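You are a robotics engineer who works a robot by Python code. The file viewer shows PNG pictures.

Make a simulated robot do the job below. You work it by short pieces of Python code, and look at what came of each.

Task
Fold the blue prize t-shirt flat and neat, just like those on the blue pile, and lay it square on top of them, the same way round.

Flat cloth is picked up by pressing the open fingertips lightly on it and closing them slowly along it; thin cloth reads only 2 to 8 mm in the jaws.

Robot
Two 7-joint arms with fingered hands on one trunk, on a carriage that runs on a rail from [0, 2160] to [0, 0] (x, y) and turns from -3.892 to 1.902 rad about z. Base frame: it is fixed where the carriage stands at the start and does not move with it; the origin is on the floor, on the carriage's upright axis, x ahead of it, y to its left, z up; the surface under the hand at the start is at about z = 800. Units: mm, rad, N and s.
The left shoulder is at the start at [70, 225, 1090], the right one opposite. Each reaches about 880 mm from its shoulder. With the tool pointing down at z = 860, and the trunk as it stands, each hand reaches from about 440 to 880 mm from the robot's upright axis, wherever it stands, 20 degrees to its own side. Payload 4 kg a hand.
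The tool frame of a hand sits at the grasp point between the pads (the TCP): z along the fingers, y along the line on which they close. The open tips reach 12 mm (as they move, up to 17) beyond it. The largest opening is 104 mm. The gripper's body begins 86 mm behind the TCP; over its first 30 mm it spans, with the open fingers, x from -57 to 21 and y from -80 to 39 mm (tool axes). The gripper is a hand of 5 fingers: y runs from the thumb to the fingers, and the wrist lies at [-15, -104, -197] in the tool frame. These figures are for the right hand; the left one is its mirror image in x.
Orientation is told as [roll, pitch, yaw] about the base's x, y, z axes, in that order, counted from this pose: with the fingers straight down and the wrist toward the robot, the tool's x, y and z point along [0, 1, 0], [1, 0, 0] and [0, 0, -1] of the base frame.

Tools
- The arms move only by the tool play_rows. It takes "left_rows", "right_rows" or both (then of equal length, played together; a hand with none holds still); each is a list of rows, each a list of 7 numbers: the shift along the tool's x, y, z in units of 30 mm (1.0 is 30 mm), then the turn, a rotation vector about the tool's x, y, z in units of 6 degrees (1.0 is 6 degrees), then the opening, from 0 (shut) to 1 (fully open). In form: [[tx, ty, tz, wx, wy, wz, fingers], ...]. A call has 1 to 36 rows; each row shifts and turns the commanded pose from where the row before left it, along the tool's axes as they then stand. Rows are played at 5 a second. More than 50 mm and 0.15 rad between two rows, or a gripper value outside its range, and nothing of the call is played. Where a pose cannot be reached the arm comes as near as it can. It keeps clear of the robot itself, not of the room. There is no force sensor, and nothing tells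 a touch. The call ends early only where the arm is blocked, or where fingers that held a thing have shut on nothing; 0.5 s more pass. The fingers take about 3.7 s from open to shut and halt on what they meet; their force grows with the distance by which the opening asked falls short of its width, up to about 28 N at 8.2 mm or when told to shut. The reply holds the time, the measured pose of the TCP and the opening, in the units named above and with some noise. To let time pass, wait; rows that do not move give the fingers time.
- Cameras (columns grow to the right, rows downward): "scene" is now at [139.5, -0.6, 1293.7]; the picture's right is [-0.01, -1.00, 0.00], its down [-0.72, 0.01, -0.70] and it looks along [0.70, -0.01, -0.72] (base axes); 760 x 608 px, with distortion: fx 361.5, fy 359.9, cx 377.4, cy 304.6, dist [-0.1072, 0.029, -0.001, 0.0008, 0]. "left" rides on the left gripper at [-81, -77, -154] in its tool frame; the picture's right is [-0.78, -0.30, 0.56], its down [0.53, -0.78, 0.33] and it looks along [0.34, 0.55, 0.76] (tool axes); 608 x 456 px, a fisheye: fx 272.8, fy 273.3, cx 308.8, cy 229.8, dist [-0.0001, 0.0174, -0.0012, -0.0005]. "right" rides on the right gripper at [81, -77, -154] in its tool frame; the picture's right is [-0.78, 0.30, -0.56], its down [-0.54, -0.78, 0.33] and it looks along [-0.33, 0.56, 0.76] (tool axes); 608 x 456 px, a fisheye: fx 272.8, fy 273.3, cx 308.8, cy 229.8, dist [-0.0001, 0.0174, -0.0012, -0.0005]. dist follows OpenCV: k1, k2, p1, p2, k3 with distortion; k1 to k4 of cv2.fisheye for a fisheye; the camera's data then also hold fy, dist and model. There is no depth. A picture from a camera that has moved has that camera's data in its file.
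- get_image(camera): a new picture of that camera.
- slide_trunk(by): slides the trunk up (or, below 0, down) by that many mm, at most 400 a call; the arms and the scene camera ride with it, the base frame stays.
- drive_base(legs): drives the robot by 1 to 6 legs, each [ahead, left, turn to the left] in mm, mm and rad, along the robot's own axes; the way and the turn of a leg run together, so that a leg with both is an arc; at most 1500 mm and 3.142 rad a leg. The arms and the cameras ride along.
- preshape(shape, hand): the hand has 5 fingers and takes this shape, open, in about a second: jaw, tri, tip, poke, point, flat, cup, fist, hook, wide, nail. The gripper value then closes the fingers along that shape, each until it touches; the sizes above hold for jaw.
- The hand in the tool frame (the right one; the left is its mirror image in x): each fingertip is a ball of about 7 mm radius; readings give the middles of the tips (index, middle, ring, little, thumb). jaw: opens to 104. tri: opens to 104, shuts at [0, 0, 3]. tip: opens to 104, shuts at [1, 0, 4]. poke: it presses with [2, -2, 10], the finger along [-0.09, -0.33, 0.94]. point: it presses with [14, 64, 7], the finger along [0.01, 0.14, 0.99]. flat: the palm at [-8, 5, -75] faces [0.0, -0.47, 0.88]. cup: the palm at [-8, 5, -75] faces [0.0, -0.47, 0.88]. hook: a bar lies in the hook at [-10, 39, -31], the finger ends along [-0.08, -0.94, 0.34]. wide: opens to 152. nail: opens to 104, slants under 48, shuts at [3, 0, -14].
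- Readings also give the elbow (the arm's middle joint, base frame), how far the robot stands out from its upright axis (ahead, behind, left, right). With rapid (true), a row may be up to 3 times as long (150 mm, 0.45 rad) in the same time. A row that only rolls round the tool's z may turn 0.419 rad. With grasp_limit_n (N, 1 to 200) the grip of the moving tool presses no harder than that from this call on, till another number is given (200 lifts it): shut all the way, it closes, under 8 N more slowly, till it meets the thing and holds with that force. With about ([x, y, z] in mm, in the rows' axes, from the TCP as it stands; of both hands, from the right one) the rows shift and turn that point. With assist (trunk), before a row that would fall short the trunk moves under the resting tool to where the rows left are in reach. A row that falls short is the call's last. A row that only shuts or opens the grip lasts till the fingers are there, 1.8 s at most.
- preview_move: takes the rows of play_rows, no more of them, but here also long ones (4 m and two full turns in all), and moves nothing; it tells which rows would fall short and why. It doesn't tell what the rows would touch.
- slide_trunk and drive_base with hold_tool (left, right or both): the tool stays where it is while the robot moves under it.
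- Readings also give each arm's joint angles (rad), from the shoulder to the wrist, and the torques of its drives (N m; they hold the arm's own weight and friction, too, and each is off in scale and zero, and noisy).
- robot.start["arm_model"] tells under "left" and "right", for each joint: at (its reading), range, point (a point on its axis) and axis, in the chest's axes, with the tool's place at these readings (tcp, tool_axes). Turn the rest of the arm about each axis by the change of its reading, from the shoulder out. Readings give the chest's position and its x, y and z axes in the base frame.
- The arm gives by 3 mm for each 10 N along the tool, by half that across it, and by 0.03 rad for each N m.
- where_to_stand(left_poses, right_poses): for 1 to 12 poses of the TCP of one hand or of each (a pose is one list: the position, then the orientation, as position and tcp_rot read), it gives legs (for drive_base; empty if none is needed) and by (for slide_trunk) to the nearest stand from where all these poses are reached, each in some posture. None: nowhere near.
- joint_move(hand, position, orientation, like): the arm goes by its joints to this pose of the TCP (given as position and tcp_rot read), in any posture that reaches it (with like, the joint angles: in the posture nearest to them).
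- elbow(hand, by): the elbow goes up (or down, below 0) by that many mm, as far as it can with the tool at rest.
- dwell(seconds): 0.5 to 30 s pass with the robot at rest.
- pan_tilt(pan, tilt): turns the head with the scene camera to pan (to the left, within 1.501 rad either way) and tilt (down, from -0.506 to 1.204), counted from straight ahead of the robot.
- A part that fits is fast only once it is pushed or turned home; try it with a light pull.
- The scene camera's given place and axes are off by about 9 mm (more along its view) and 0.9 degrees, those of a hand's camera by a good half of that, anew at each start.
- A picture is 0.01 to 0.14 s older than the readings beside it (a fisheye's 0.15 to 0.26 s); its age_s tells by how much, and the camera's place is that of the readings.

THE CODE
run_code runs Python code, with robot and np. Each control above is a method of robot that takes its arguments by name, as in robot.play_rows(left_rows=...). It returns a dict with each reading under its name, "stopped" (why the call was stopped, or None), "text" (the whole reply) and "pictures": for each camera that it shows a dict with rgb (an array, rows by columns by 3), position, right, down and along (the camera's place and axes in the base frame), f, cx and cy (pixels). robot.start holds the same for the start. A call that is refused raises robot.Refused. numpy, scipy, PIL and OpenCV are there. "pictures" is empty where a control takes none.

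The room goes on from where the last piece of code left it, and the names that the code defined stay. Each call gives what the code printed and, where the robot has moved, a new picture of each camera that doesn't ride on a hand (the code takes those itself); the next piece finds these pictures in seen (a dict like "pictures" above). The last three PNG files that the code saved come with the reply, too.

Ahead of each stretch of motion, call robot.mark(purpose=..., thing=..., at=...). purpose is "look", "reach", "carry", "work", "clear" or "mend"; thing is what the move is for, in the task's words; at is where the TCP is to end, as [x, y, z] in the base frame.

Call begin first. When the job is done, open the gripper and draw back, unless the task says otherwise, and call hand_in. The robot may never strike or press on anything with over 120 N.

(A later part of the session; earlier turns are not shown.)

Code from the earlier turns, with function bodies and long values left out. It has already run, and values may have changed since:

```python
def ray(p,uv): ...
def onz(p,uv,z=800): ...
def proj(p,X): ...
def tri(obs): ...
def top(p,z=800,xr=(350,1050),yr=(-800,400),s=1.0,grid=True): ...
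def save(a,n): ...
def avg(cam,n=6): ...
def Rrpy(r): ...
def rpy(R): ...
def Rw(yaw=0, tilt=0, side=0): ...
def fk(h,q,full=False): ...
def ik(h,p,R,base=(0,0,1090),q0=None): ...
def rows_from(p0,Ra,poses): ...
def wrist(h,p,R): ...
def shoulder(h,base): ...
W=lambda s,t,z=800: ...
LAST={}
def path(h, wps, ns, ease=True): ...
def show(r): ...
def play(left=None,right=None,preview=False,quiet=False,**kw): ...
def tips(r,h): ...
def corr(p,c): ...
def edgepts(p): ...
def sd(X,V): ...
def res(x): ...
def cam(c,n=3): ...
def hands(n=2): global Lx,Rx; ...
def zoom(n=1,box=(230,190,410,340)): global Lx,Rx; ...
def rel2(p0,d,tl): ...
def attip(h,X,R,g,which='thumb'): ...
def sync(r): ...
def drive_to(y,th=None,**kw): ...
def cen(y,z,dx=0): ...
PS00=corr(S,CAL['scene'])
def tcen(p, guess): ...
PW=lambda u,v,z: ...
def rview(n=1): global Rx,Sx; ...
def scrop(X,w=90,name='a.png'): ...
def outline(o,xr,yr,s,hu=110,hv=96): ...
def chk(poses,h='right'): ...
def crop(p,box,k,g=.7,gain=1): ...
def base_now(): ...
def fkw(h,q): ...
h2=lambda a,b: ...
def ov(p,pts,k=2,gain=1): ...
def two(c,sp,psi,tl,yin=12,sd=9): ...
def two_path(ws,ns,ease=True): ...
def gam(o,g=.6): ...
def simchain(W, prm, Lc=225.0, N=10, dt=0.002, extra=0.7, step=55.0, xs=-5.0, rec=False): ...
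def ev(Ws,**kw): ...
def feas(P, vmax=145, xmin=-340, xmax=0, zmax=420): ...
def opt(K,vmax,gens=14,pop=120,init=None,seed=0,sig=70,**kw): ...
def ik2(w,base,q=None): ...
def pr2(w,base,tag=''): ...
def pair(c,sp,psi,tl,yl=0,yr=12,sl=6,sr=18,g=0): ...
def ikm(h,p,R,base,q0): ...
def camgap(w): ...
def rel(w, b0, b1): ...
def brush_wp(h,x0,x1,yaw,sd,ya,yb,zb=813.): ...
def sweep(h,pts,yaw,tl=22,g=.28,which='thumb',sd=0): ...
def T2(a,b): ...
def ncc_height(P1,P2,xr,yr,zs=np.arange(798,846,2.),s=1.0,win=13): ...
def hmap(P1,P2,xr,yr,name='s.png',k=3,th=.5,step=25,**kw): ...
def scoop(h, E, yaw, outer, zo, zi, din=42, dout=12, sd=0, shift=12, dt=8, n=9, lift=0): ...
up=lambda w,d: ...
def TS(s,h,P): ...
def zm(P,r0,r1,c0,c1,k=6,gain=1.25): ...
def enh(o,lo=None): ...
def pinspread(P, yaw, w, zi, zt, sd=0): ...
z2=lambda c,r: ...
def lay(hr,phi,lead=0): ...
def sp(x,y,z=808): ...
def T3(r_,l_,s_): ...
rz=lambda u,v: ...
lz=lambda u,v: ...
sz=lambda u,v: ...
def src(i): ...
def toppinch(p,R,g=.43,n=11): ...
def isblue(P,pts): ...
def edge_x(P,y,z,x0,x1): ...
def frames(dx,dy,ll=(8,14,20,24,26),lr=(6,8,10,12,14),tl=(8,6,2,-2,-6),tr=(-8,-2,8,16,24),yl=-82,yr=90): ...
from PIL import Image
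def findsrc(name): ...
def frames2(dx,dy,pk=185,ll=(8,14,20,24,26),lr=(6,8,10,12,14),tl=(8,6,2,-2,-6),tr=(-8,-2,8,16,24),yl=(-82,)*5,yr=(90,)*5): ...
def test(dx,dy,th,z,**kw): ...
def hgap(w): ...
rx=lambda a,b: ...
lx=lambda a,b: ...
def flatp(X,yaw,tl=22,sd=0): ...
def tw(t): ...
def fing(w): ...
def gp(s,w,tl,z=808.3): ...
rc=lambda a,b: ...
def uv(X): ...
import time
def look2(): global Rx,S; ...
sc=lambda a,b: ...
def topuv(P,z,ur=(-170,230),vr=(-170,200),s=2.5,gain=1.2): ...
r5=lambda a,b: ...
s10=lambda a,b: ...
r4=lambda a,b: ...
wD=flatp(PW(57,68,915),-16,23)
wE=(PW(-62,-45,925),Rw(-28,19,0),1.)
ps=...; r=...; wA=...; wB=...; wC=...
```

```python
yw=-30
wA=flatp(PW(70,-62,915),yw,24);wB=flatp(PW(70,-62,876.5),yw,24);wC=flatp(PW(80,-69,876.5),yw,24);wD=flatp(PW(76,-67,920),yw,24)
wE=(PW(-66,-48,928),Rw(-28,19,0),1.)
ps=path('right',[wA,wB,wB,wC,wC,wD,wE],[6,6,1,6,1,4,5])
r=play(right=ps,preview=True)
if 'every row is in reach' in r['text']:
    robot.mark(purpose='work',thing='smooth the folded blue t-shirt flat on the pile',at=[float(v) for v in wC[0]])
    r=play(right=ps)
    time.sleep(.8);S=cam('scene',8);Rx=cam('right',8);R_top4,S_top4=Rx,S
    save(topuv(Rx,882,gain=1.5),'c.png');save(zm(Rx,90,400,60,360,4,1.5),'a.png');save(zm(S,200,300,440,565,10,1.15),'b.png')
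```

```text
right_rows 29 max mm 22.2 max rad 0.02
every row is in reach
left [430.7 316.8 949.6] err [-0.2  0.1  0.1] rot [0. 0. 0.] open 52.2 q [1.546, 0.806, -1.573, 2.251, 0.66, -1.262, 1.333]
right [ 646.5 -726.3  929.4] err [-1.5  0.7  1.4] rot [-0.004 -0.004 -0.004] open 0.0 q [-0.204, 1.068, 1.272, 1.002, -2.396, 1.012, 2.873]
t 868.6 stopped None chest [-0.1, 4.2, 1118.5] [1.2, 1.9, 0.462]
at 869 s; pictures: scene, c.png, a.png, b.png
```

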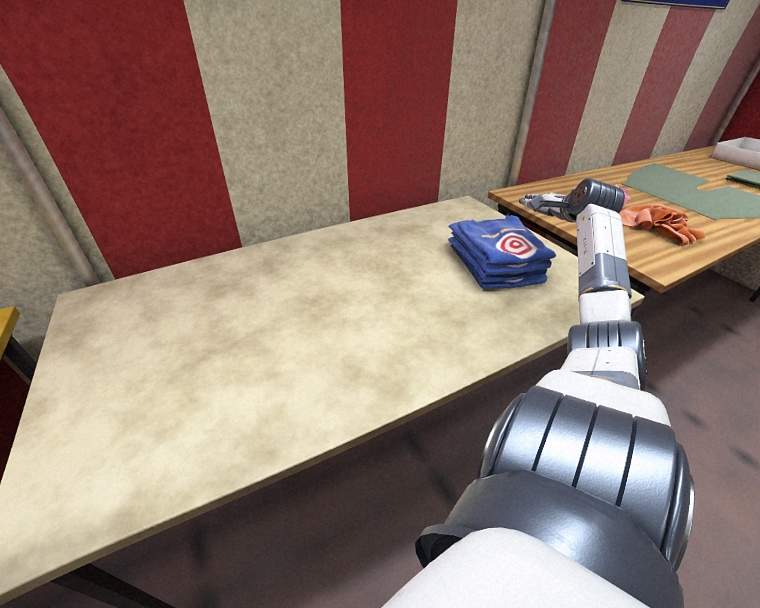

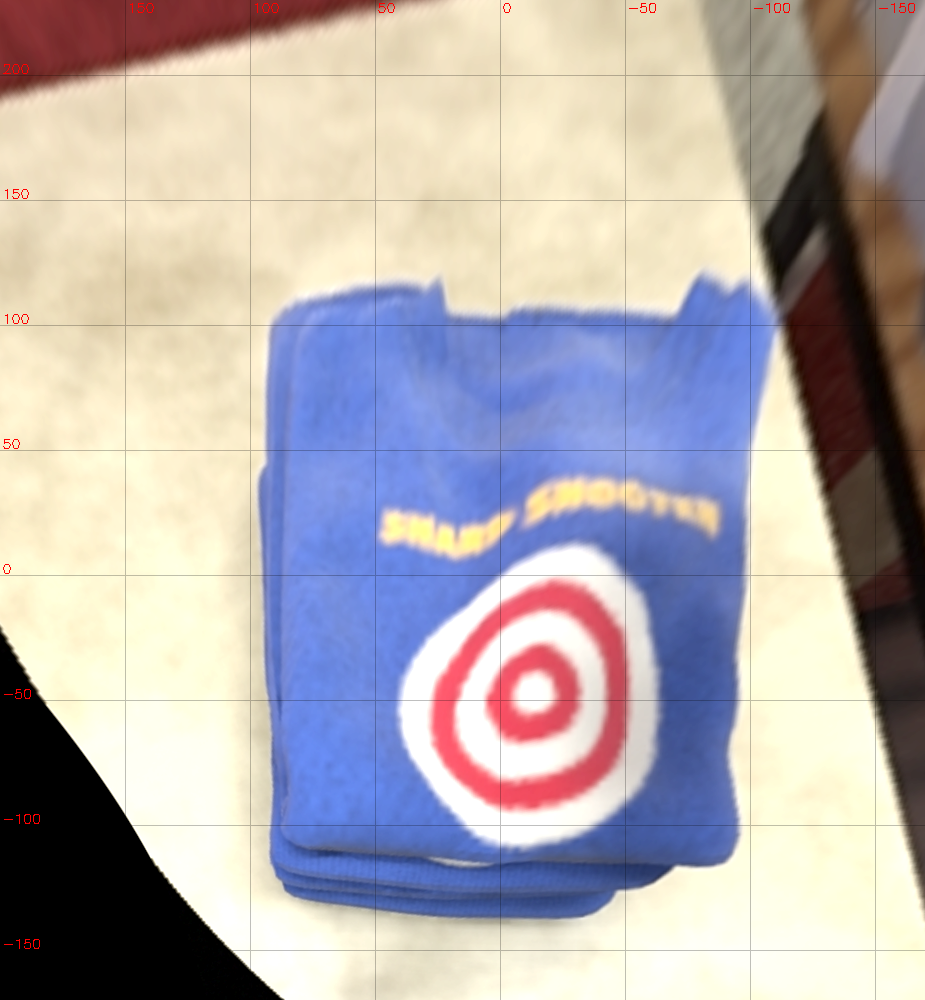

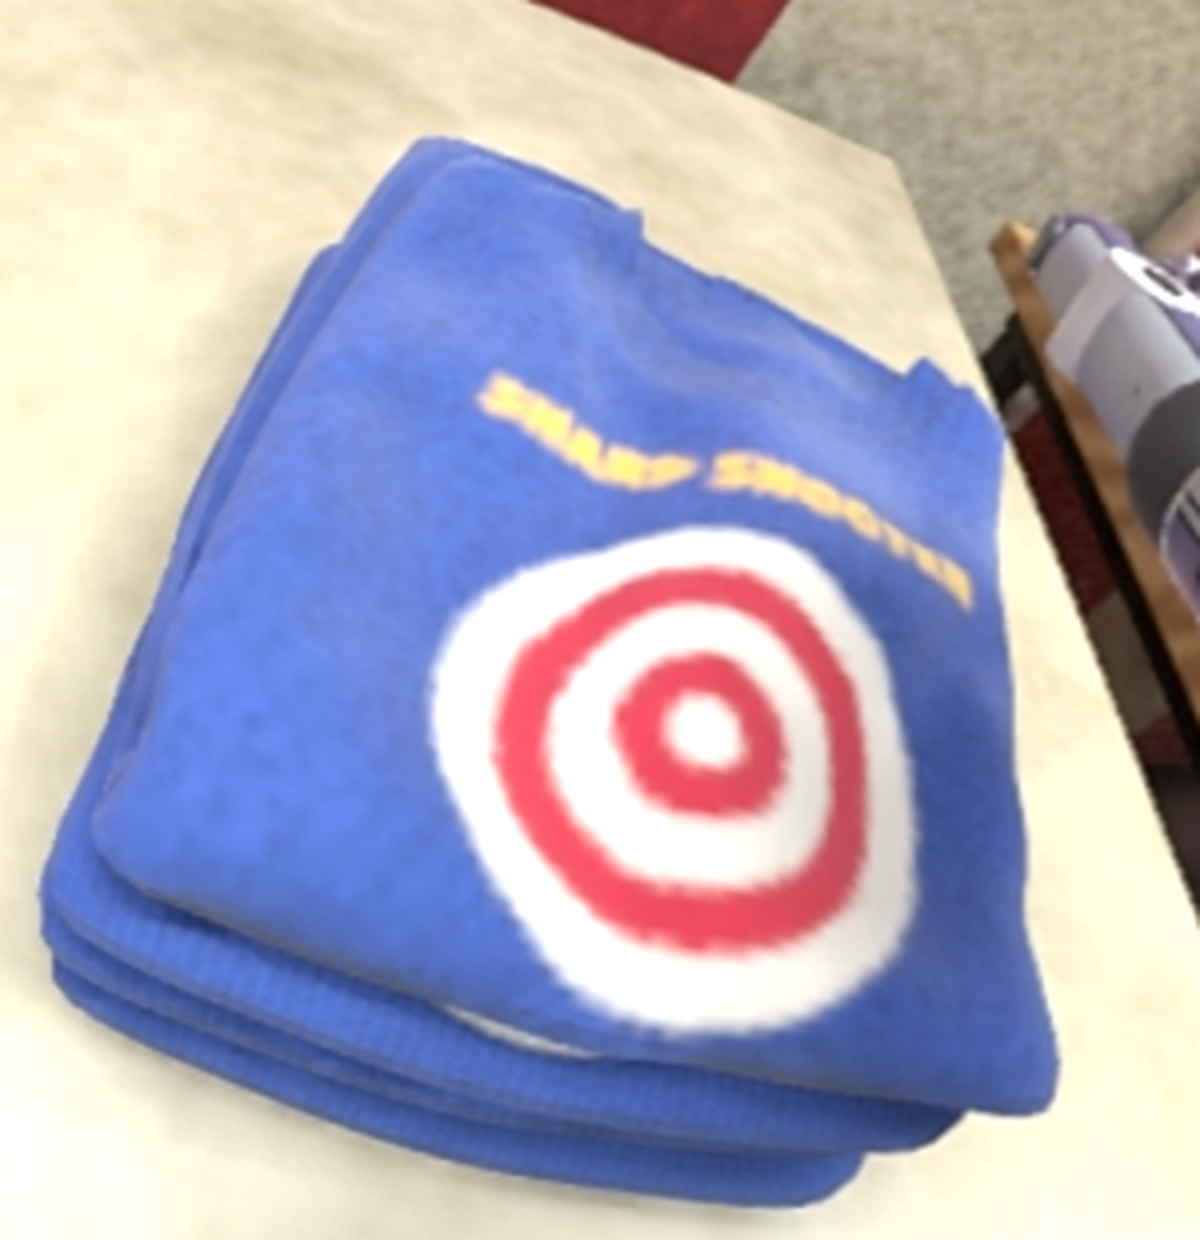

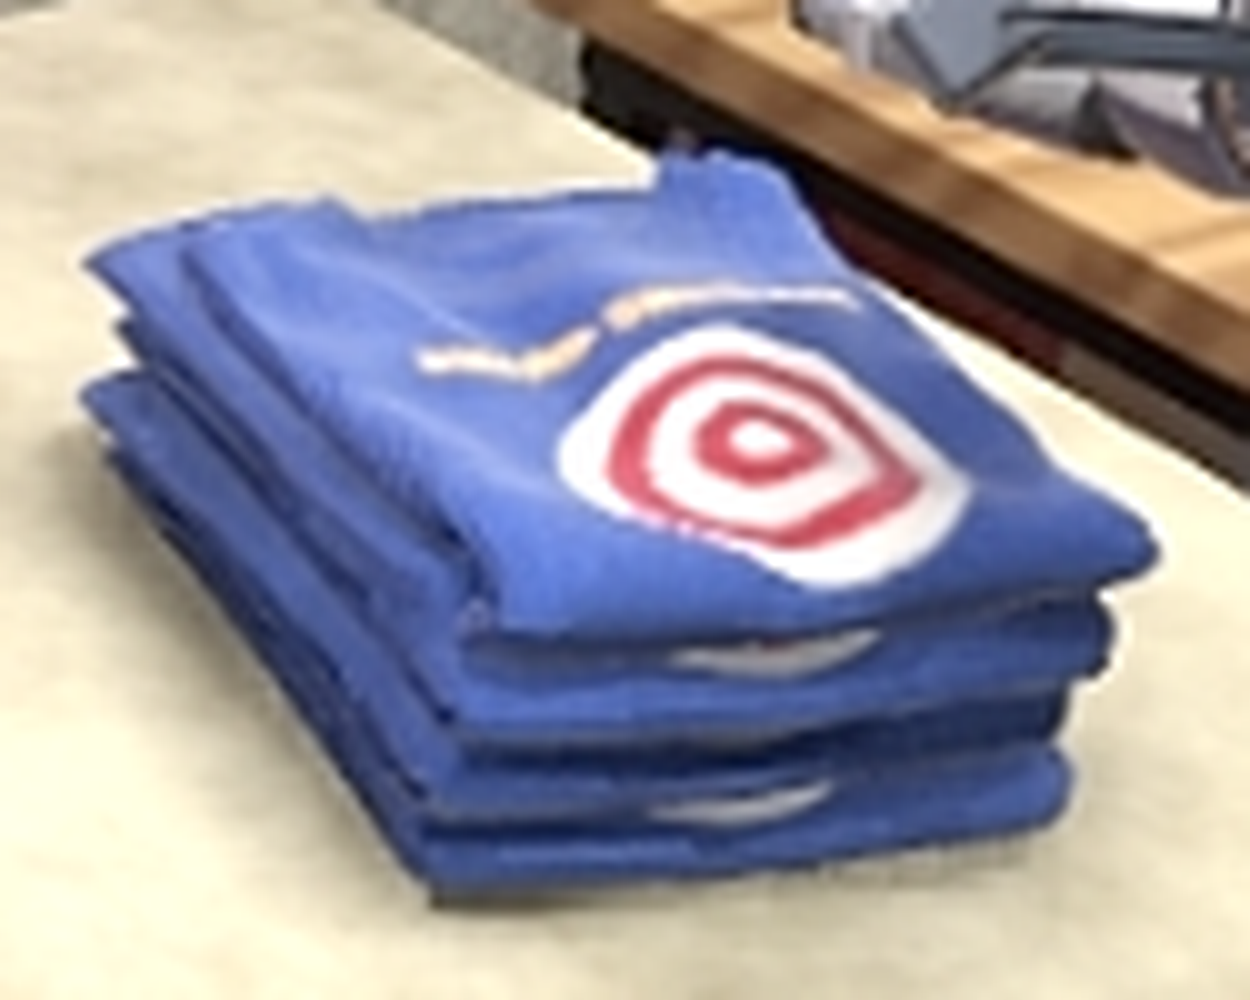

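```python
r4=lambda a,b:(60+(a+.5)/4-.5,90+(b+.5)/4-.5)
for nm,r_,s_ in [('bull',r4(703,728),s10(760,438)),('S',r4(495,393),s10(430,361)),('A',r4(620,470),s10(530,372)),('gap',r4(706,468),s10(600,322)),('SH',r4(775,478),s10(665,297)),('R',r4(958,587),s10(845,300)),
  ('TLlow',r4(418,140),s10(87,262)),('TLtop',r4(465,168),s10(188,250)),('neckL',r4(637,210),s10(330,199)),('hem',r4(720,277),s10(425,207)),('neckR',r4(925,360),s10(667,152)),('TR1',r4(972,387),s10(720,152)),('TR',r4(1002,435),s10(780,172)),('BR',r4(1056,1085),s10(1158,552)),('BL',r4(97,825),s10(465,630)),('pBL',r4(42,893),s10(445,715))]:
    X,e=T3(r_,None,s_);print(nm,uv(X),(X[2]-856).round(),e)
```

```text
bull [-54.8  -7.1] 38.0 [0.9 0.9]
S [19.5 45.3] 26.0 [0.5 0.5]
A [25.4  9.8] 15.0 [0.9 0.9]
gap [21.8 -6.2] 30.0 [1.2 1.2]
SH [ 15.6 -19.5] 40.0 [0.4 0.4]
R [ 12.6 -75. ] 35.0 [0.7 0.7]
TLlow [128.6  95.1] 7.0 [0.5 0.5]
TLtop [104.4  76.5] 21.0 [0.4 0.4]
neckL [120.7  25. ] 24.0 [0.6 0.6]
hem [124.2  -9. ] 15.0 [0.3 0.3]
neckR [102.3 -71.4] 36.0 [0.7 0.7]
TR1 [109.1 -94. ] 31.0 [0.2 0.2]
TR [  90.8 -103. ] 32.0 [0.7 0.7]
BR [-109.4  -91.2] 27.0 [1.1 1.1]
BL [-95.9  90.5] 19.0 [3.9 3.9]
pBL [-104.9   97.8] 2.0 [2.9 2.9]
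at 869 s; pictures: none, as the robot has not moved
```

```python
wF=(np.array([505.,-600,975]),Rw(-22,26,0),1.)
ps=path('right',[wF],[9])
r=play(right=ps,preview=True)
if 'every row is in reach' in r['text']:
    robot.mark(purpose='clear',thing='folded blue t-shirt on the blue pile',at=[505,-600,975])
    r=play(right=ps)
    r=robot.preshape(shape='jaw',hand='right');LAST['r']=r;print(r['right_opening'],r['left_opening'],r['right_elbow'])
    time.sleep(1.5);S=cam('scene',8);Rx=cam('right',8)
    save(np.array(Image.fromarray(Rx['rgb']).resize((1216,912),Image.BICUBIC)),'a.png');save(zm(S,200,300,440,565,10,1.15),'b.png')
    save(np.hstack([topuv(PS00,856,s=1.8),topuv(S,856,s=1.8)]),'c.png')
```

```text
right_rows 9 max mm 26.3 max rad 0.021
every row is in reach
left [430.9 316.6 949.6] err [ 0.  -0.1  0.1] rot [0.002 0.    0.001] open 52.2 q [1.548, 0.806, -1.573, 2.251, 0.66, -1.262, 1.333]
right [ 503.1 -599.5  975.7] err [-1.9  0.5  0.7] rot [ 0.002  0.001 -0.004] open 0.0 q [-0.302, 0.618, 1.618, 1.908, -2.335, 1.426, 2.908]
t 871.1 stopped None chest [0.0, 4.1, 1118.5] [1.2, 1.9, 0.462]
99.2 52.2 [187.0, -393.0, 865.0]
at 872 s; pictures: scene, a.png, b.png, c.png
```

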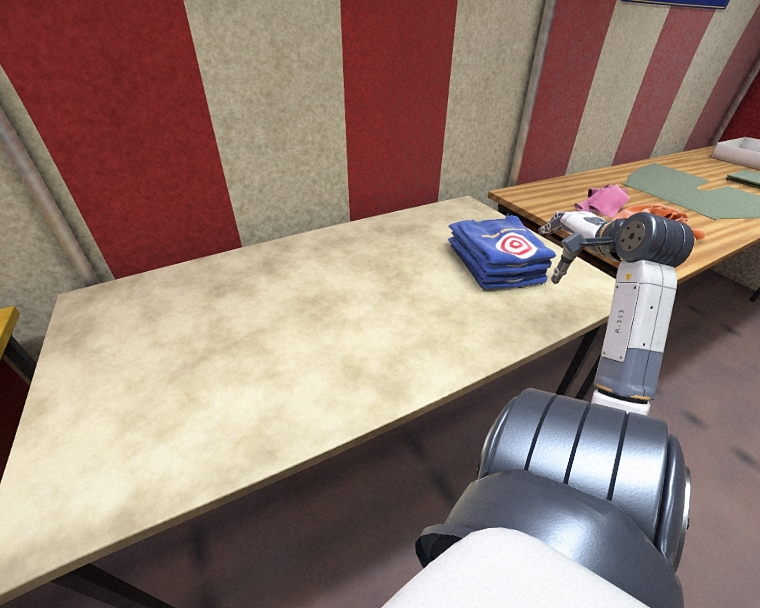

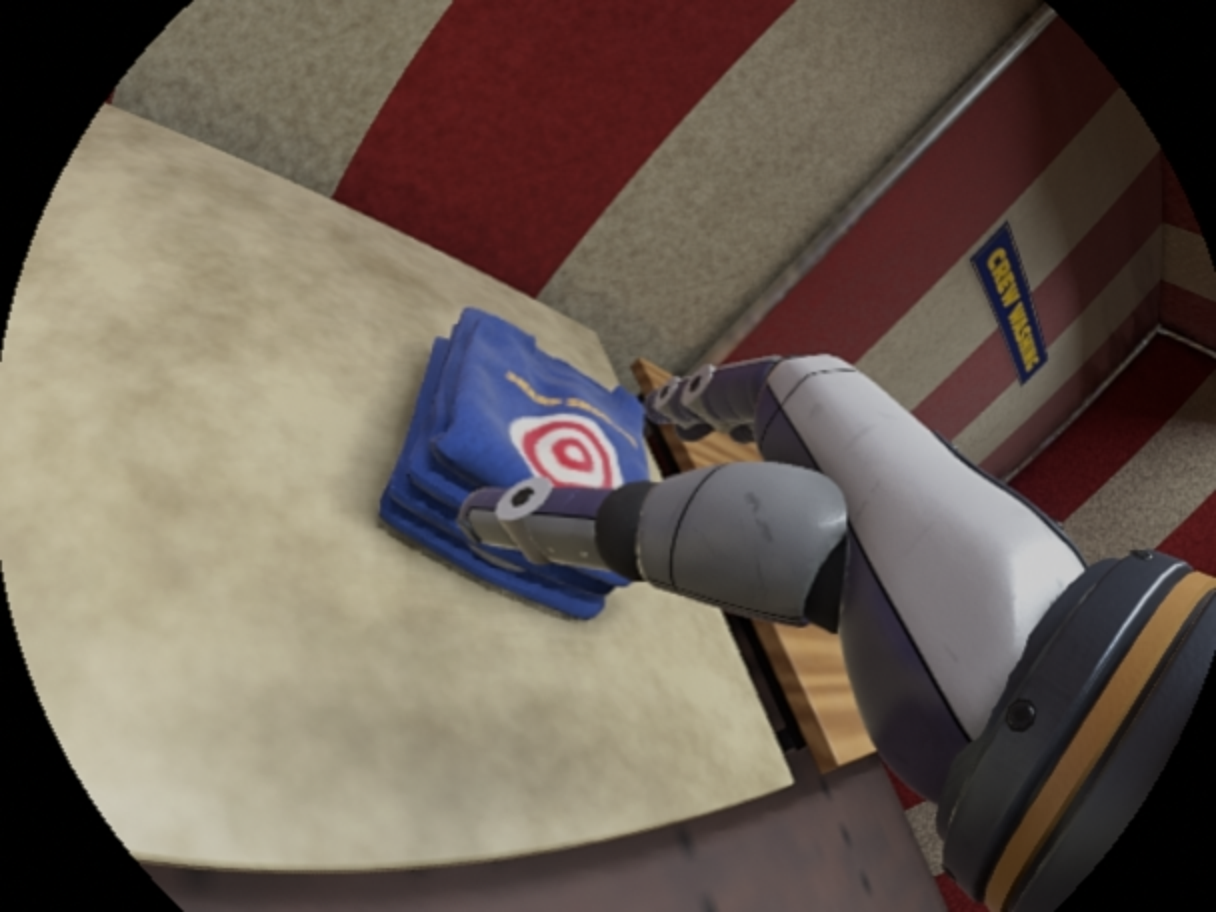

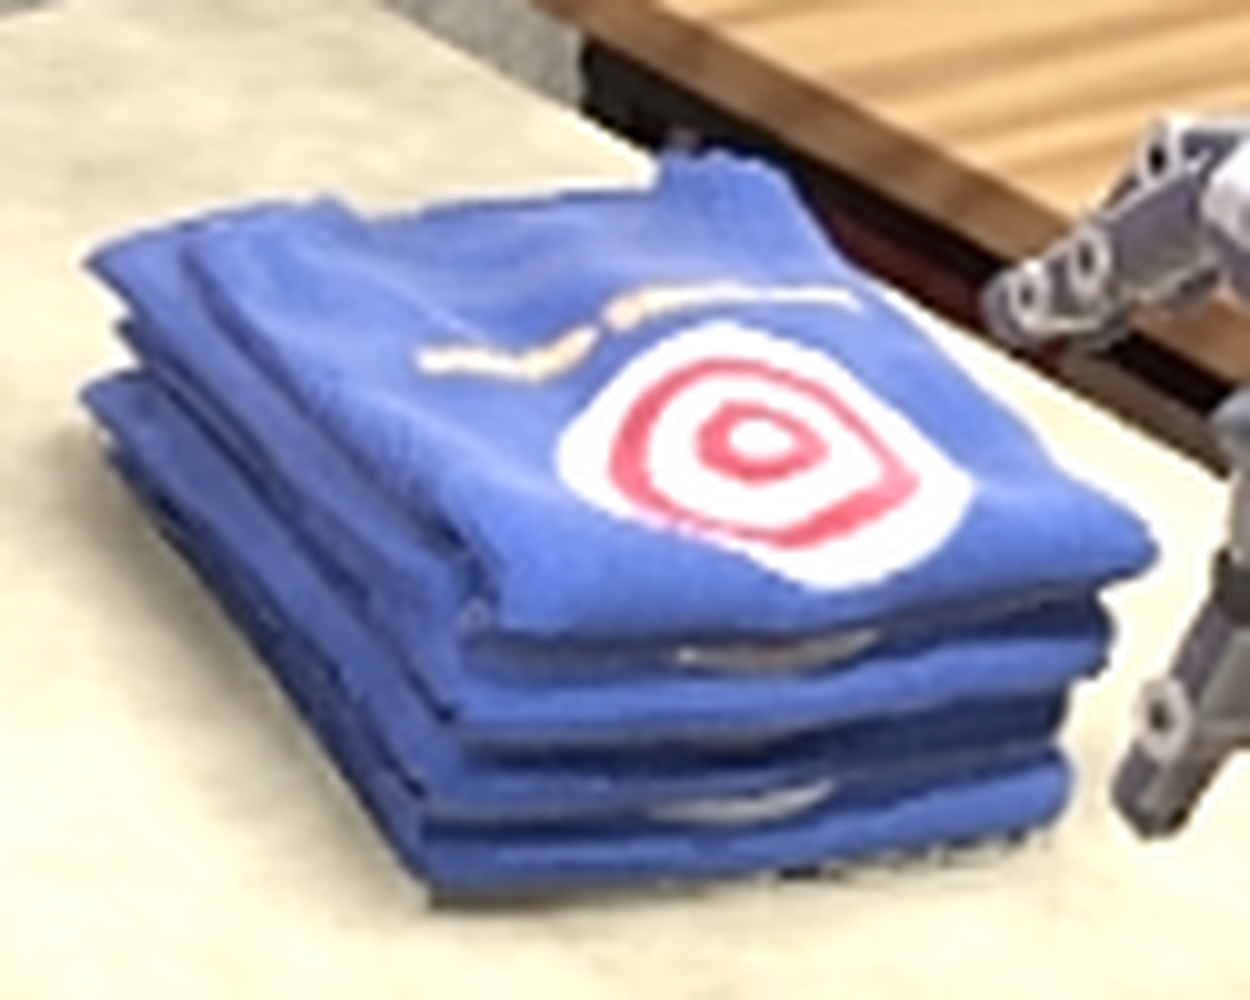

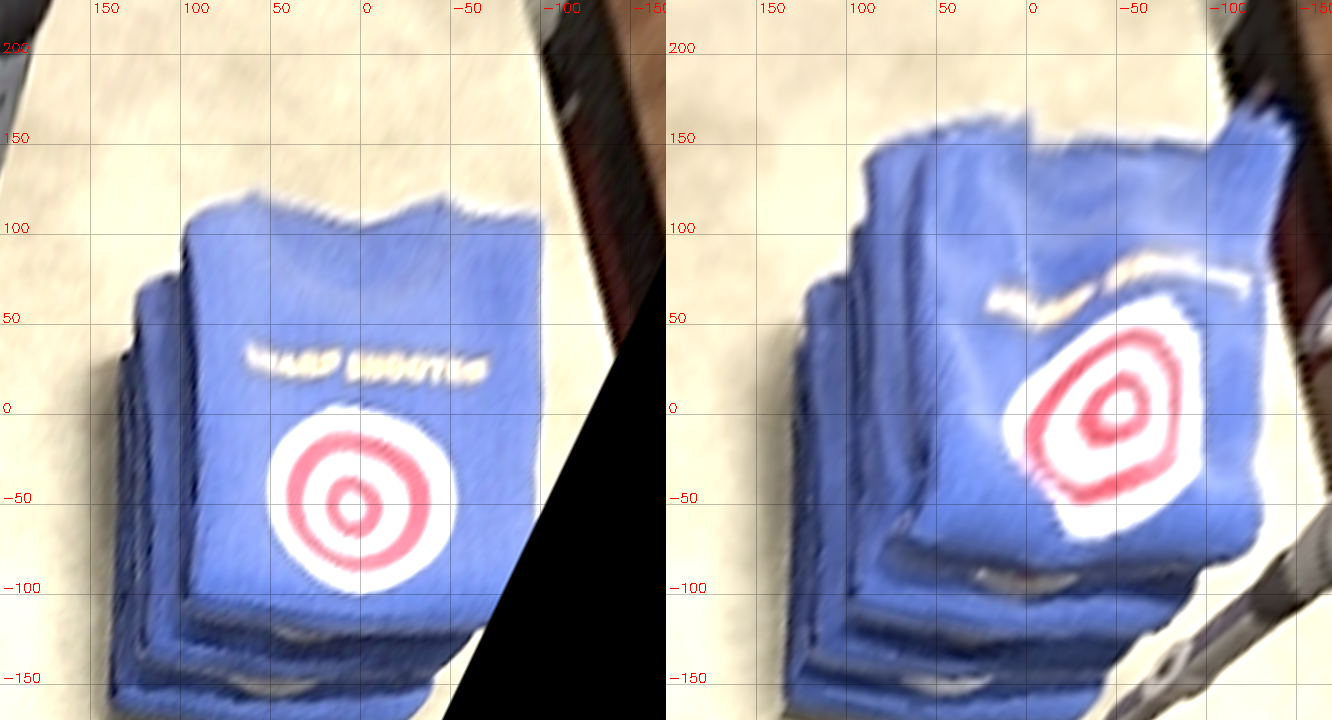

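Request:
hand_in()

```text
Handed in.
```

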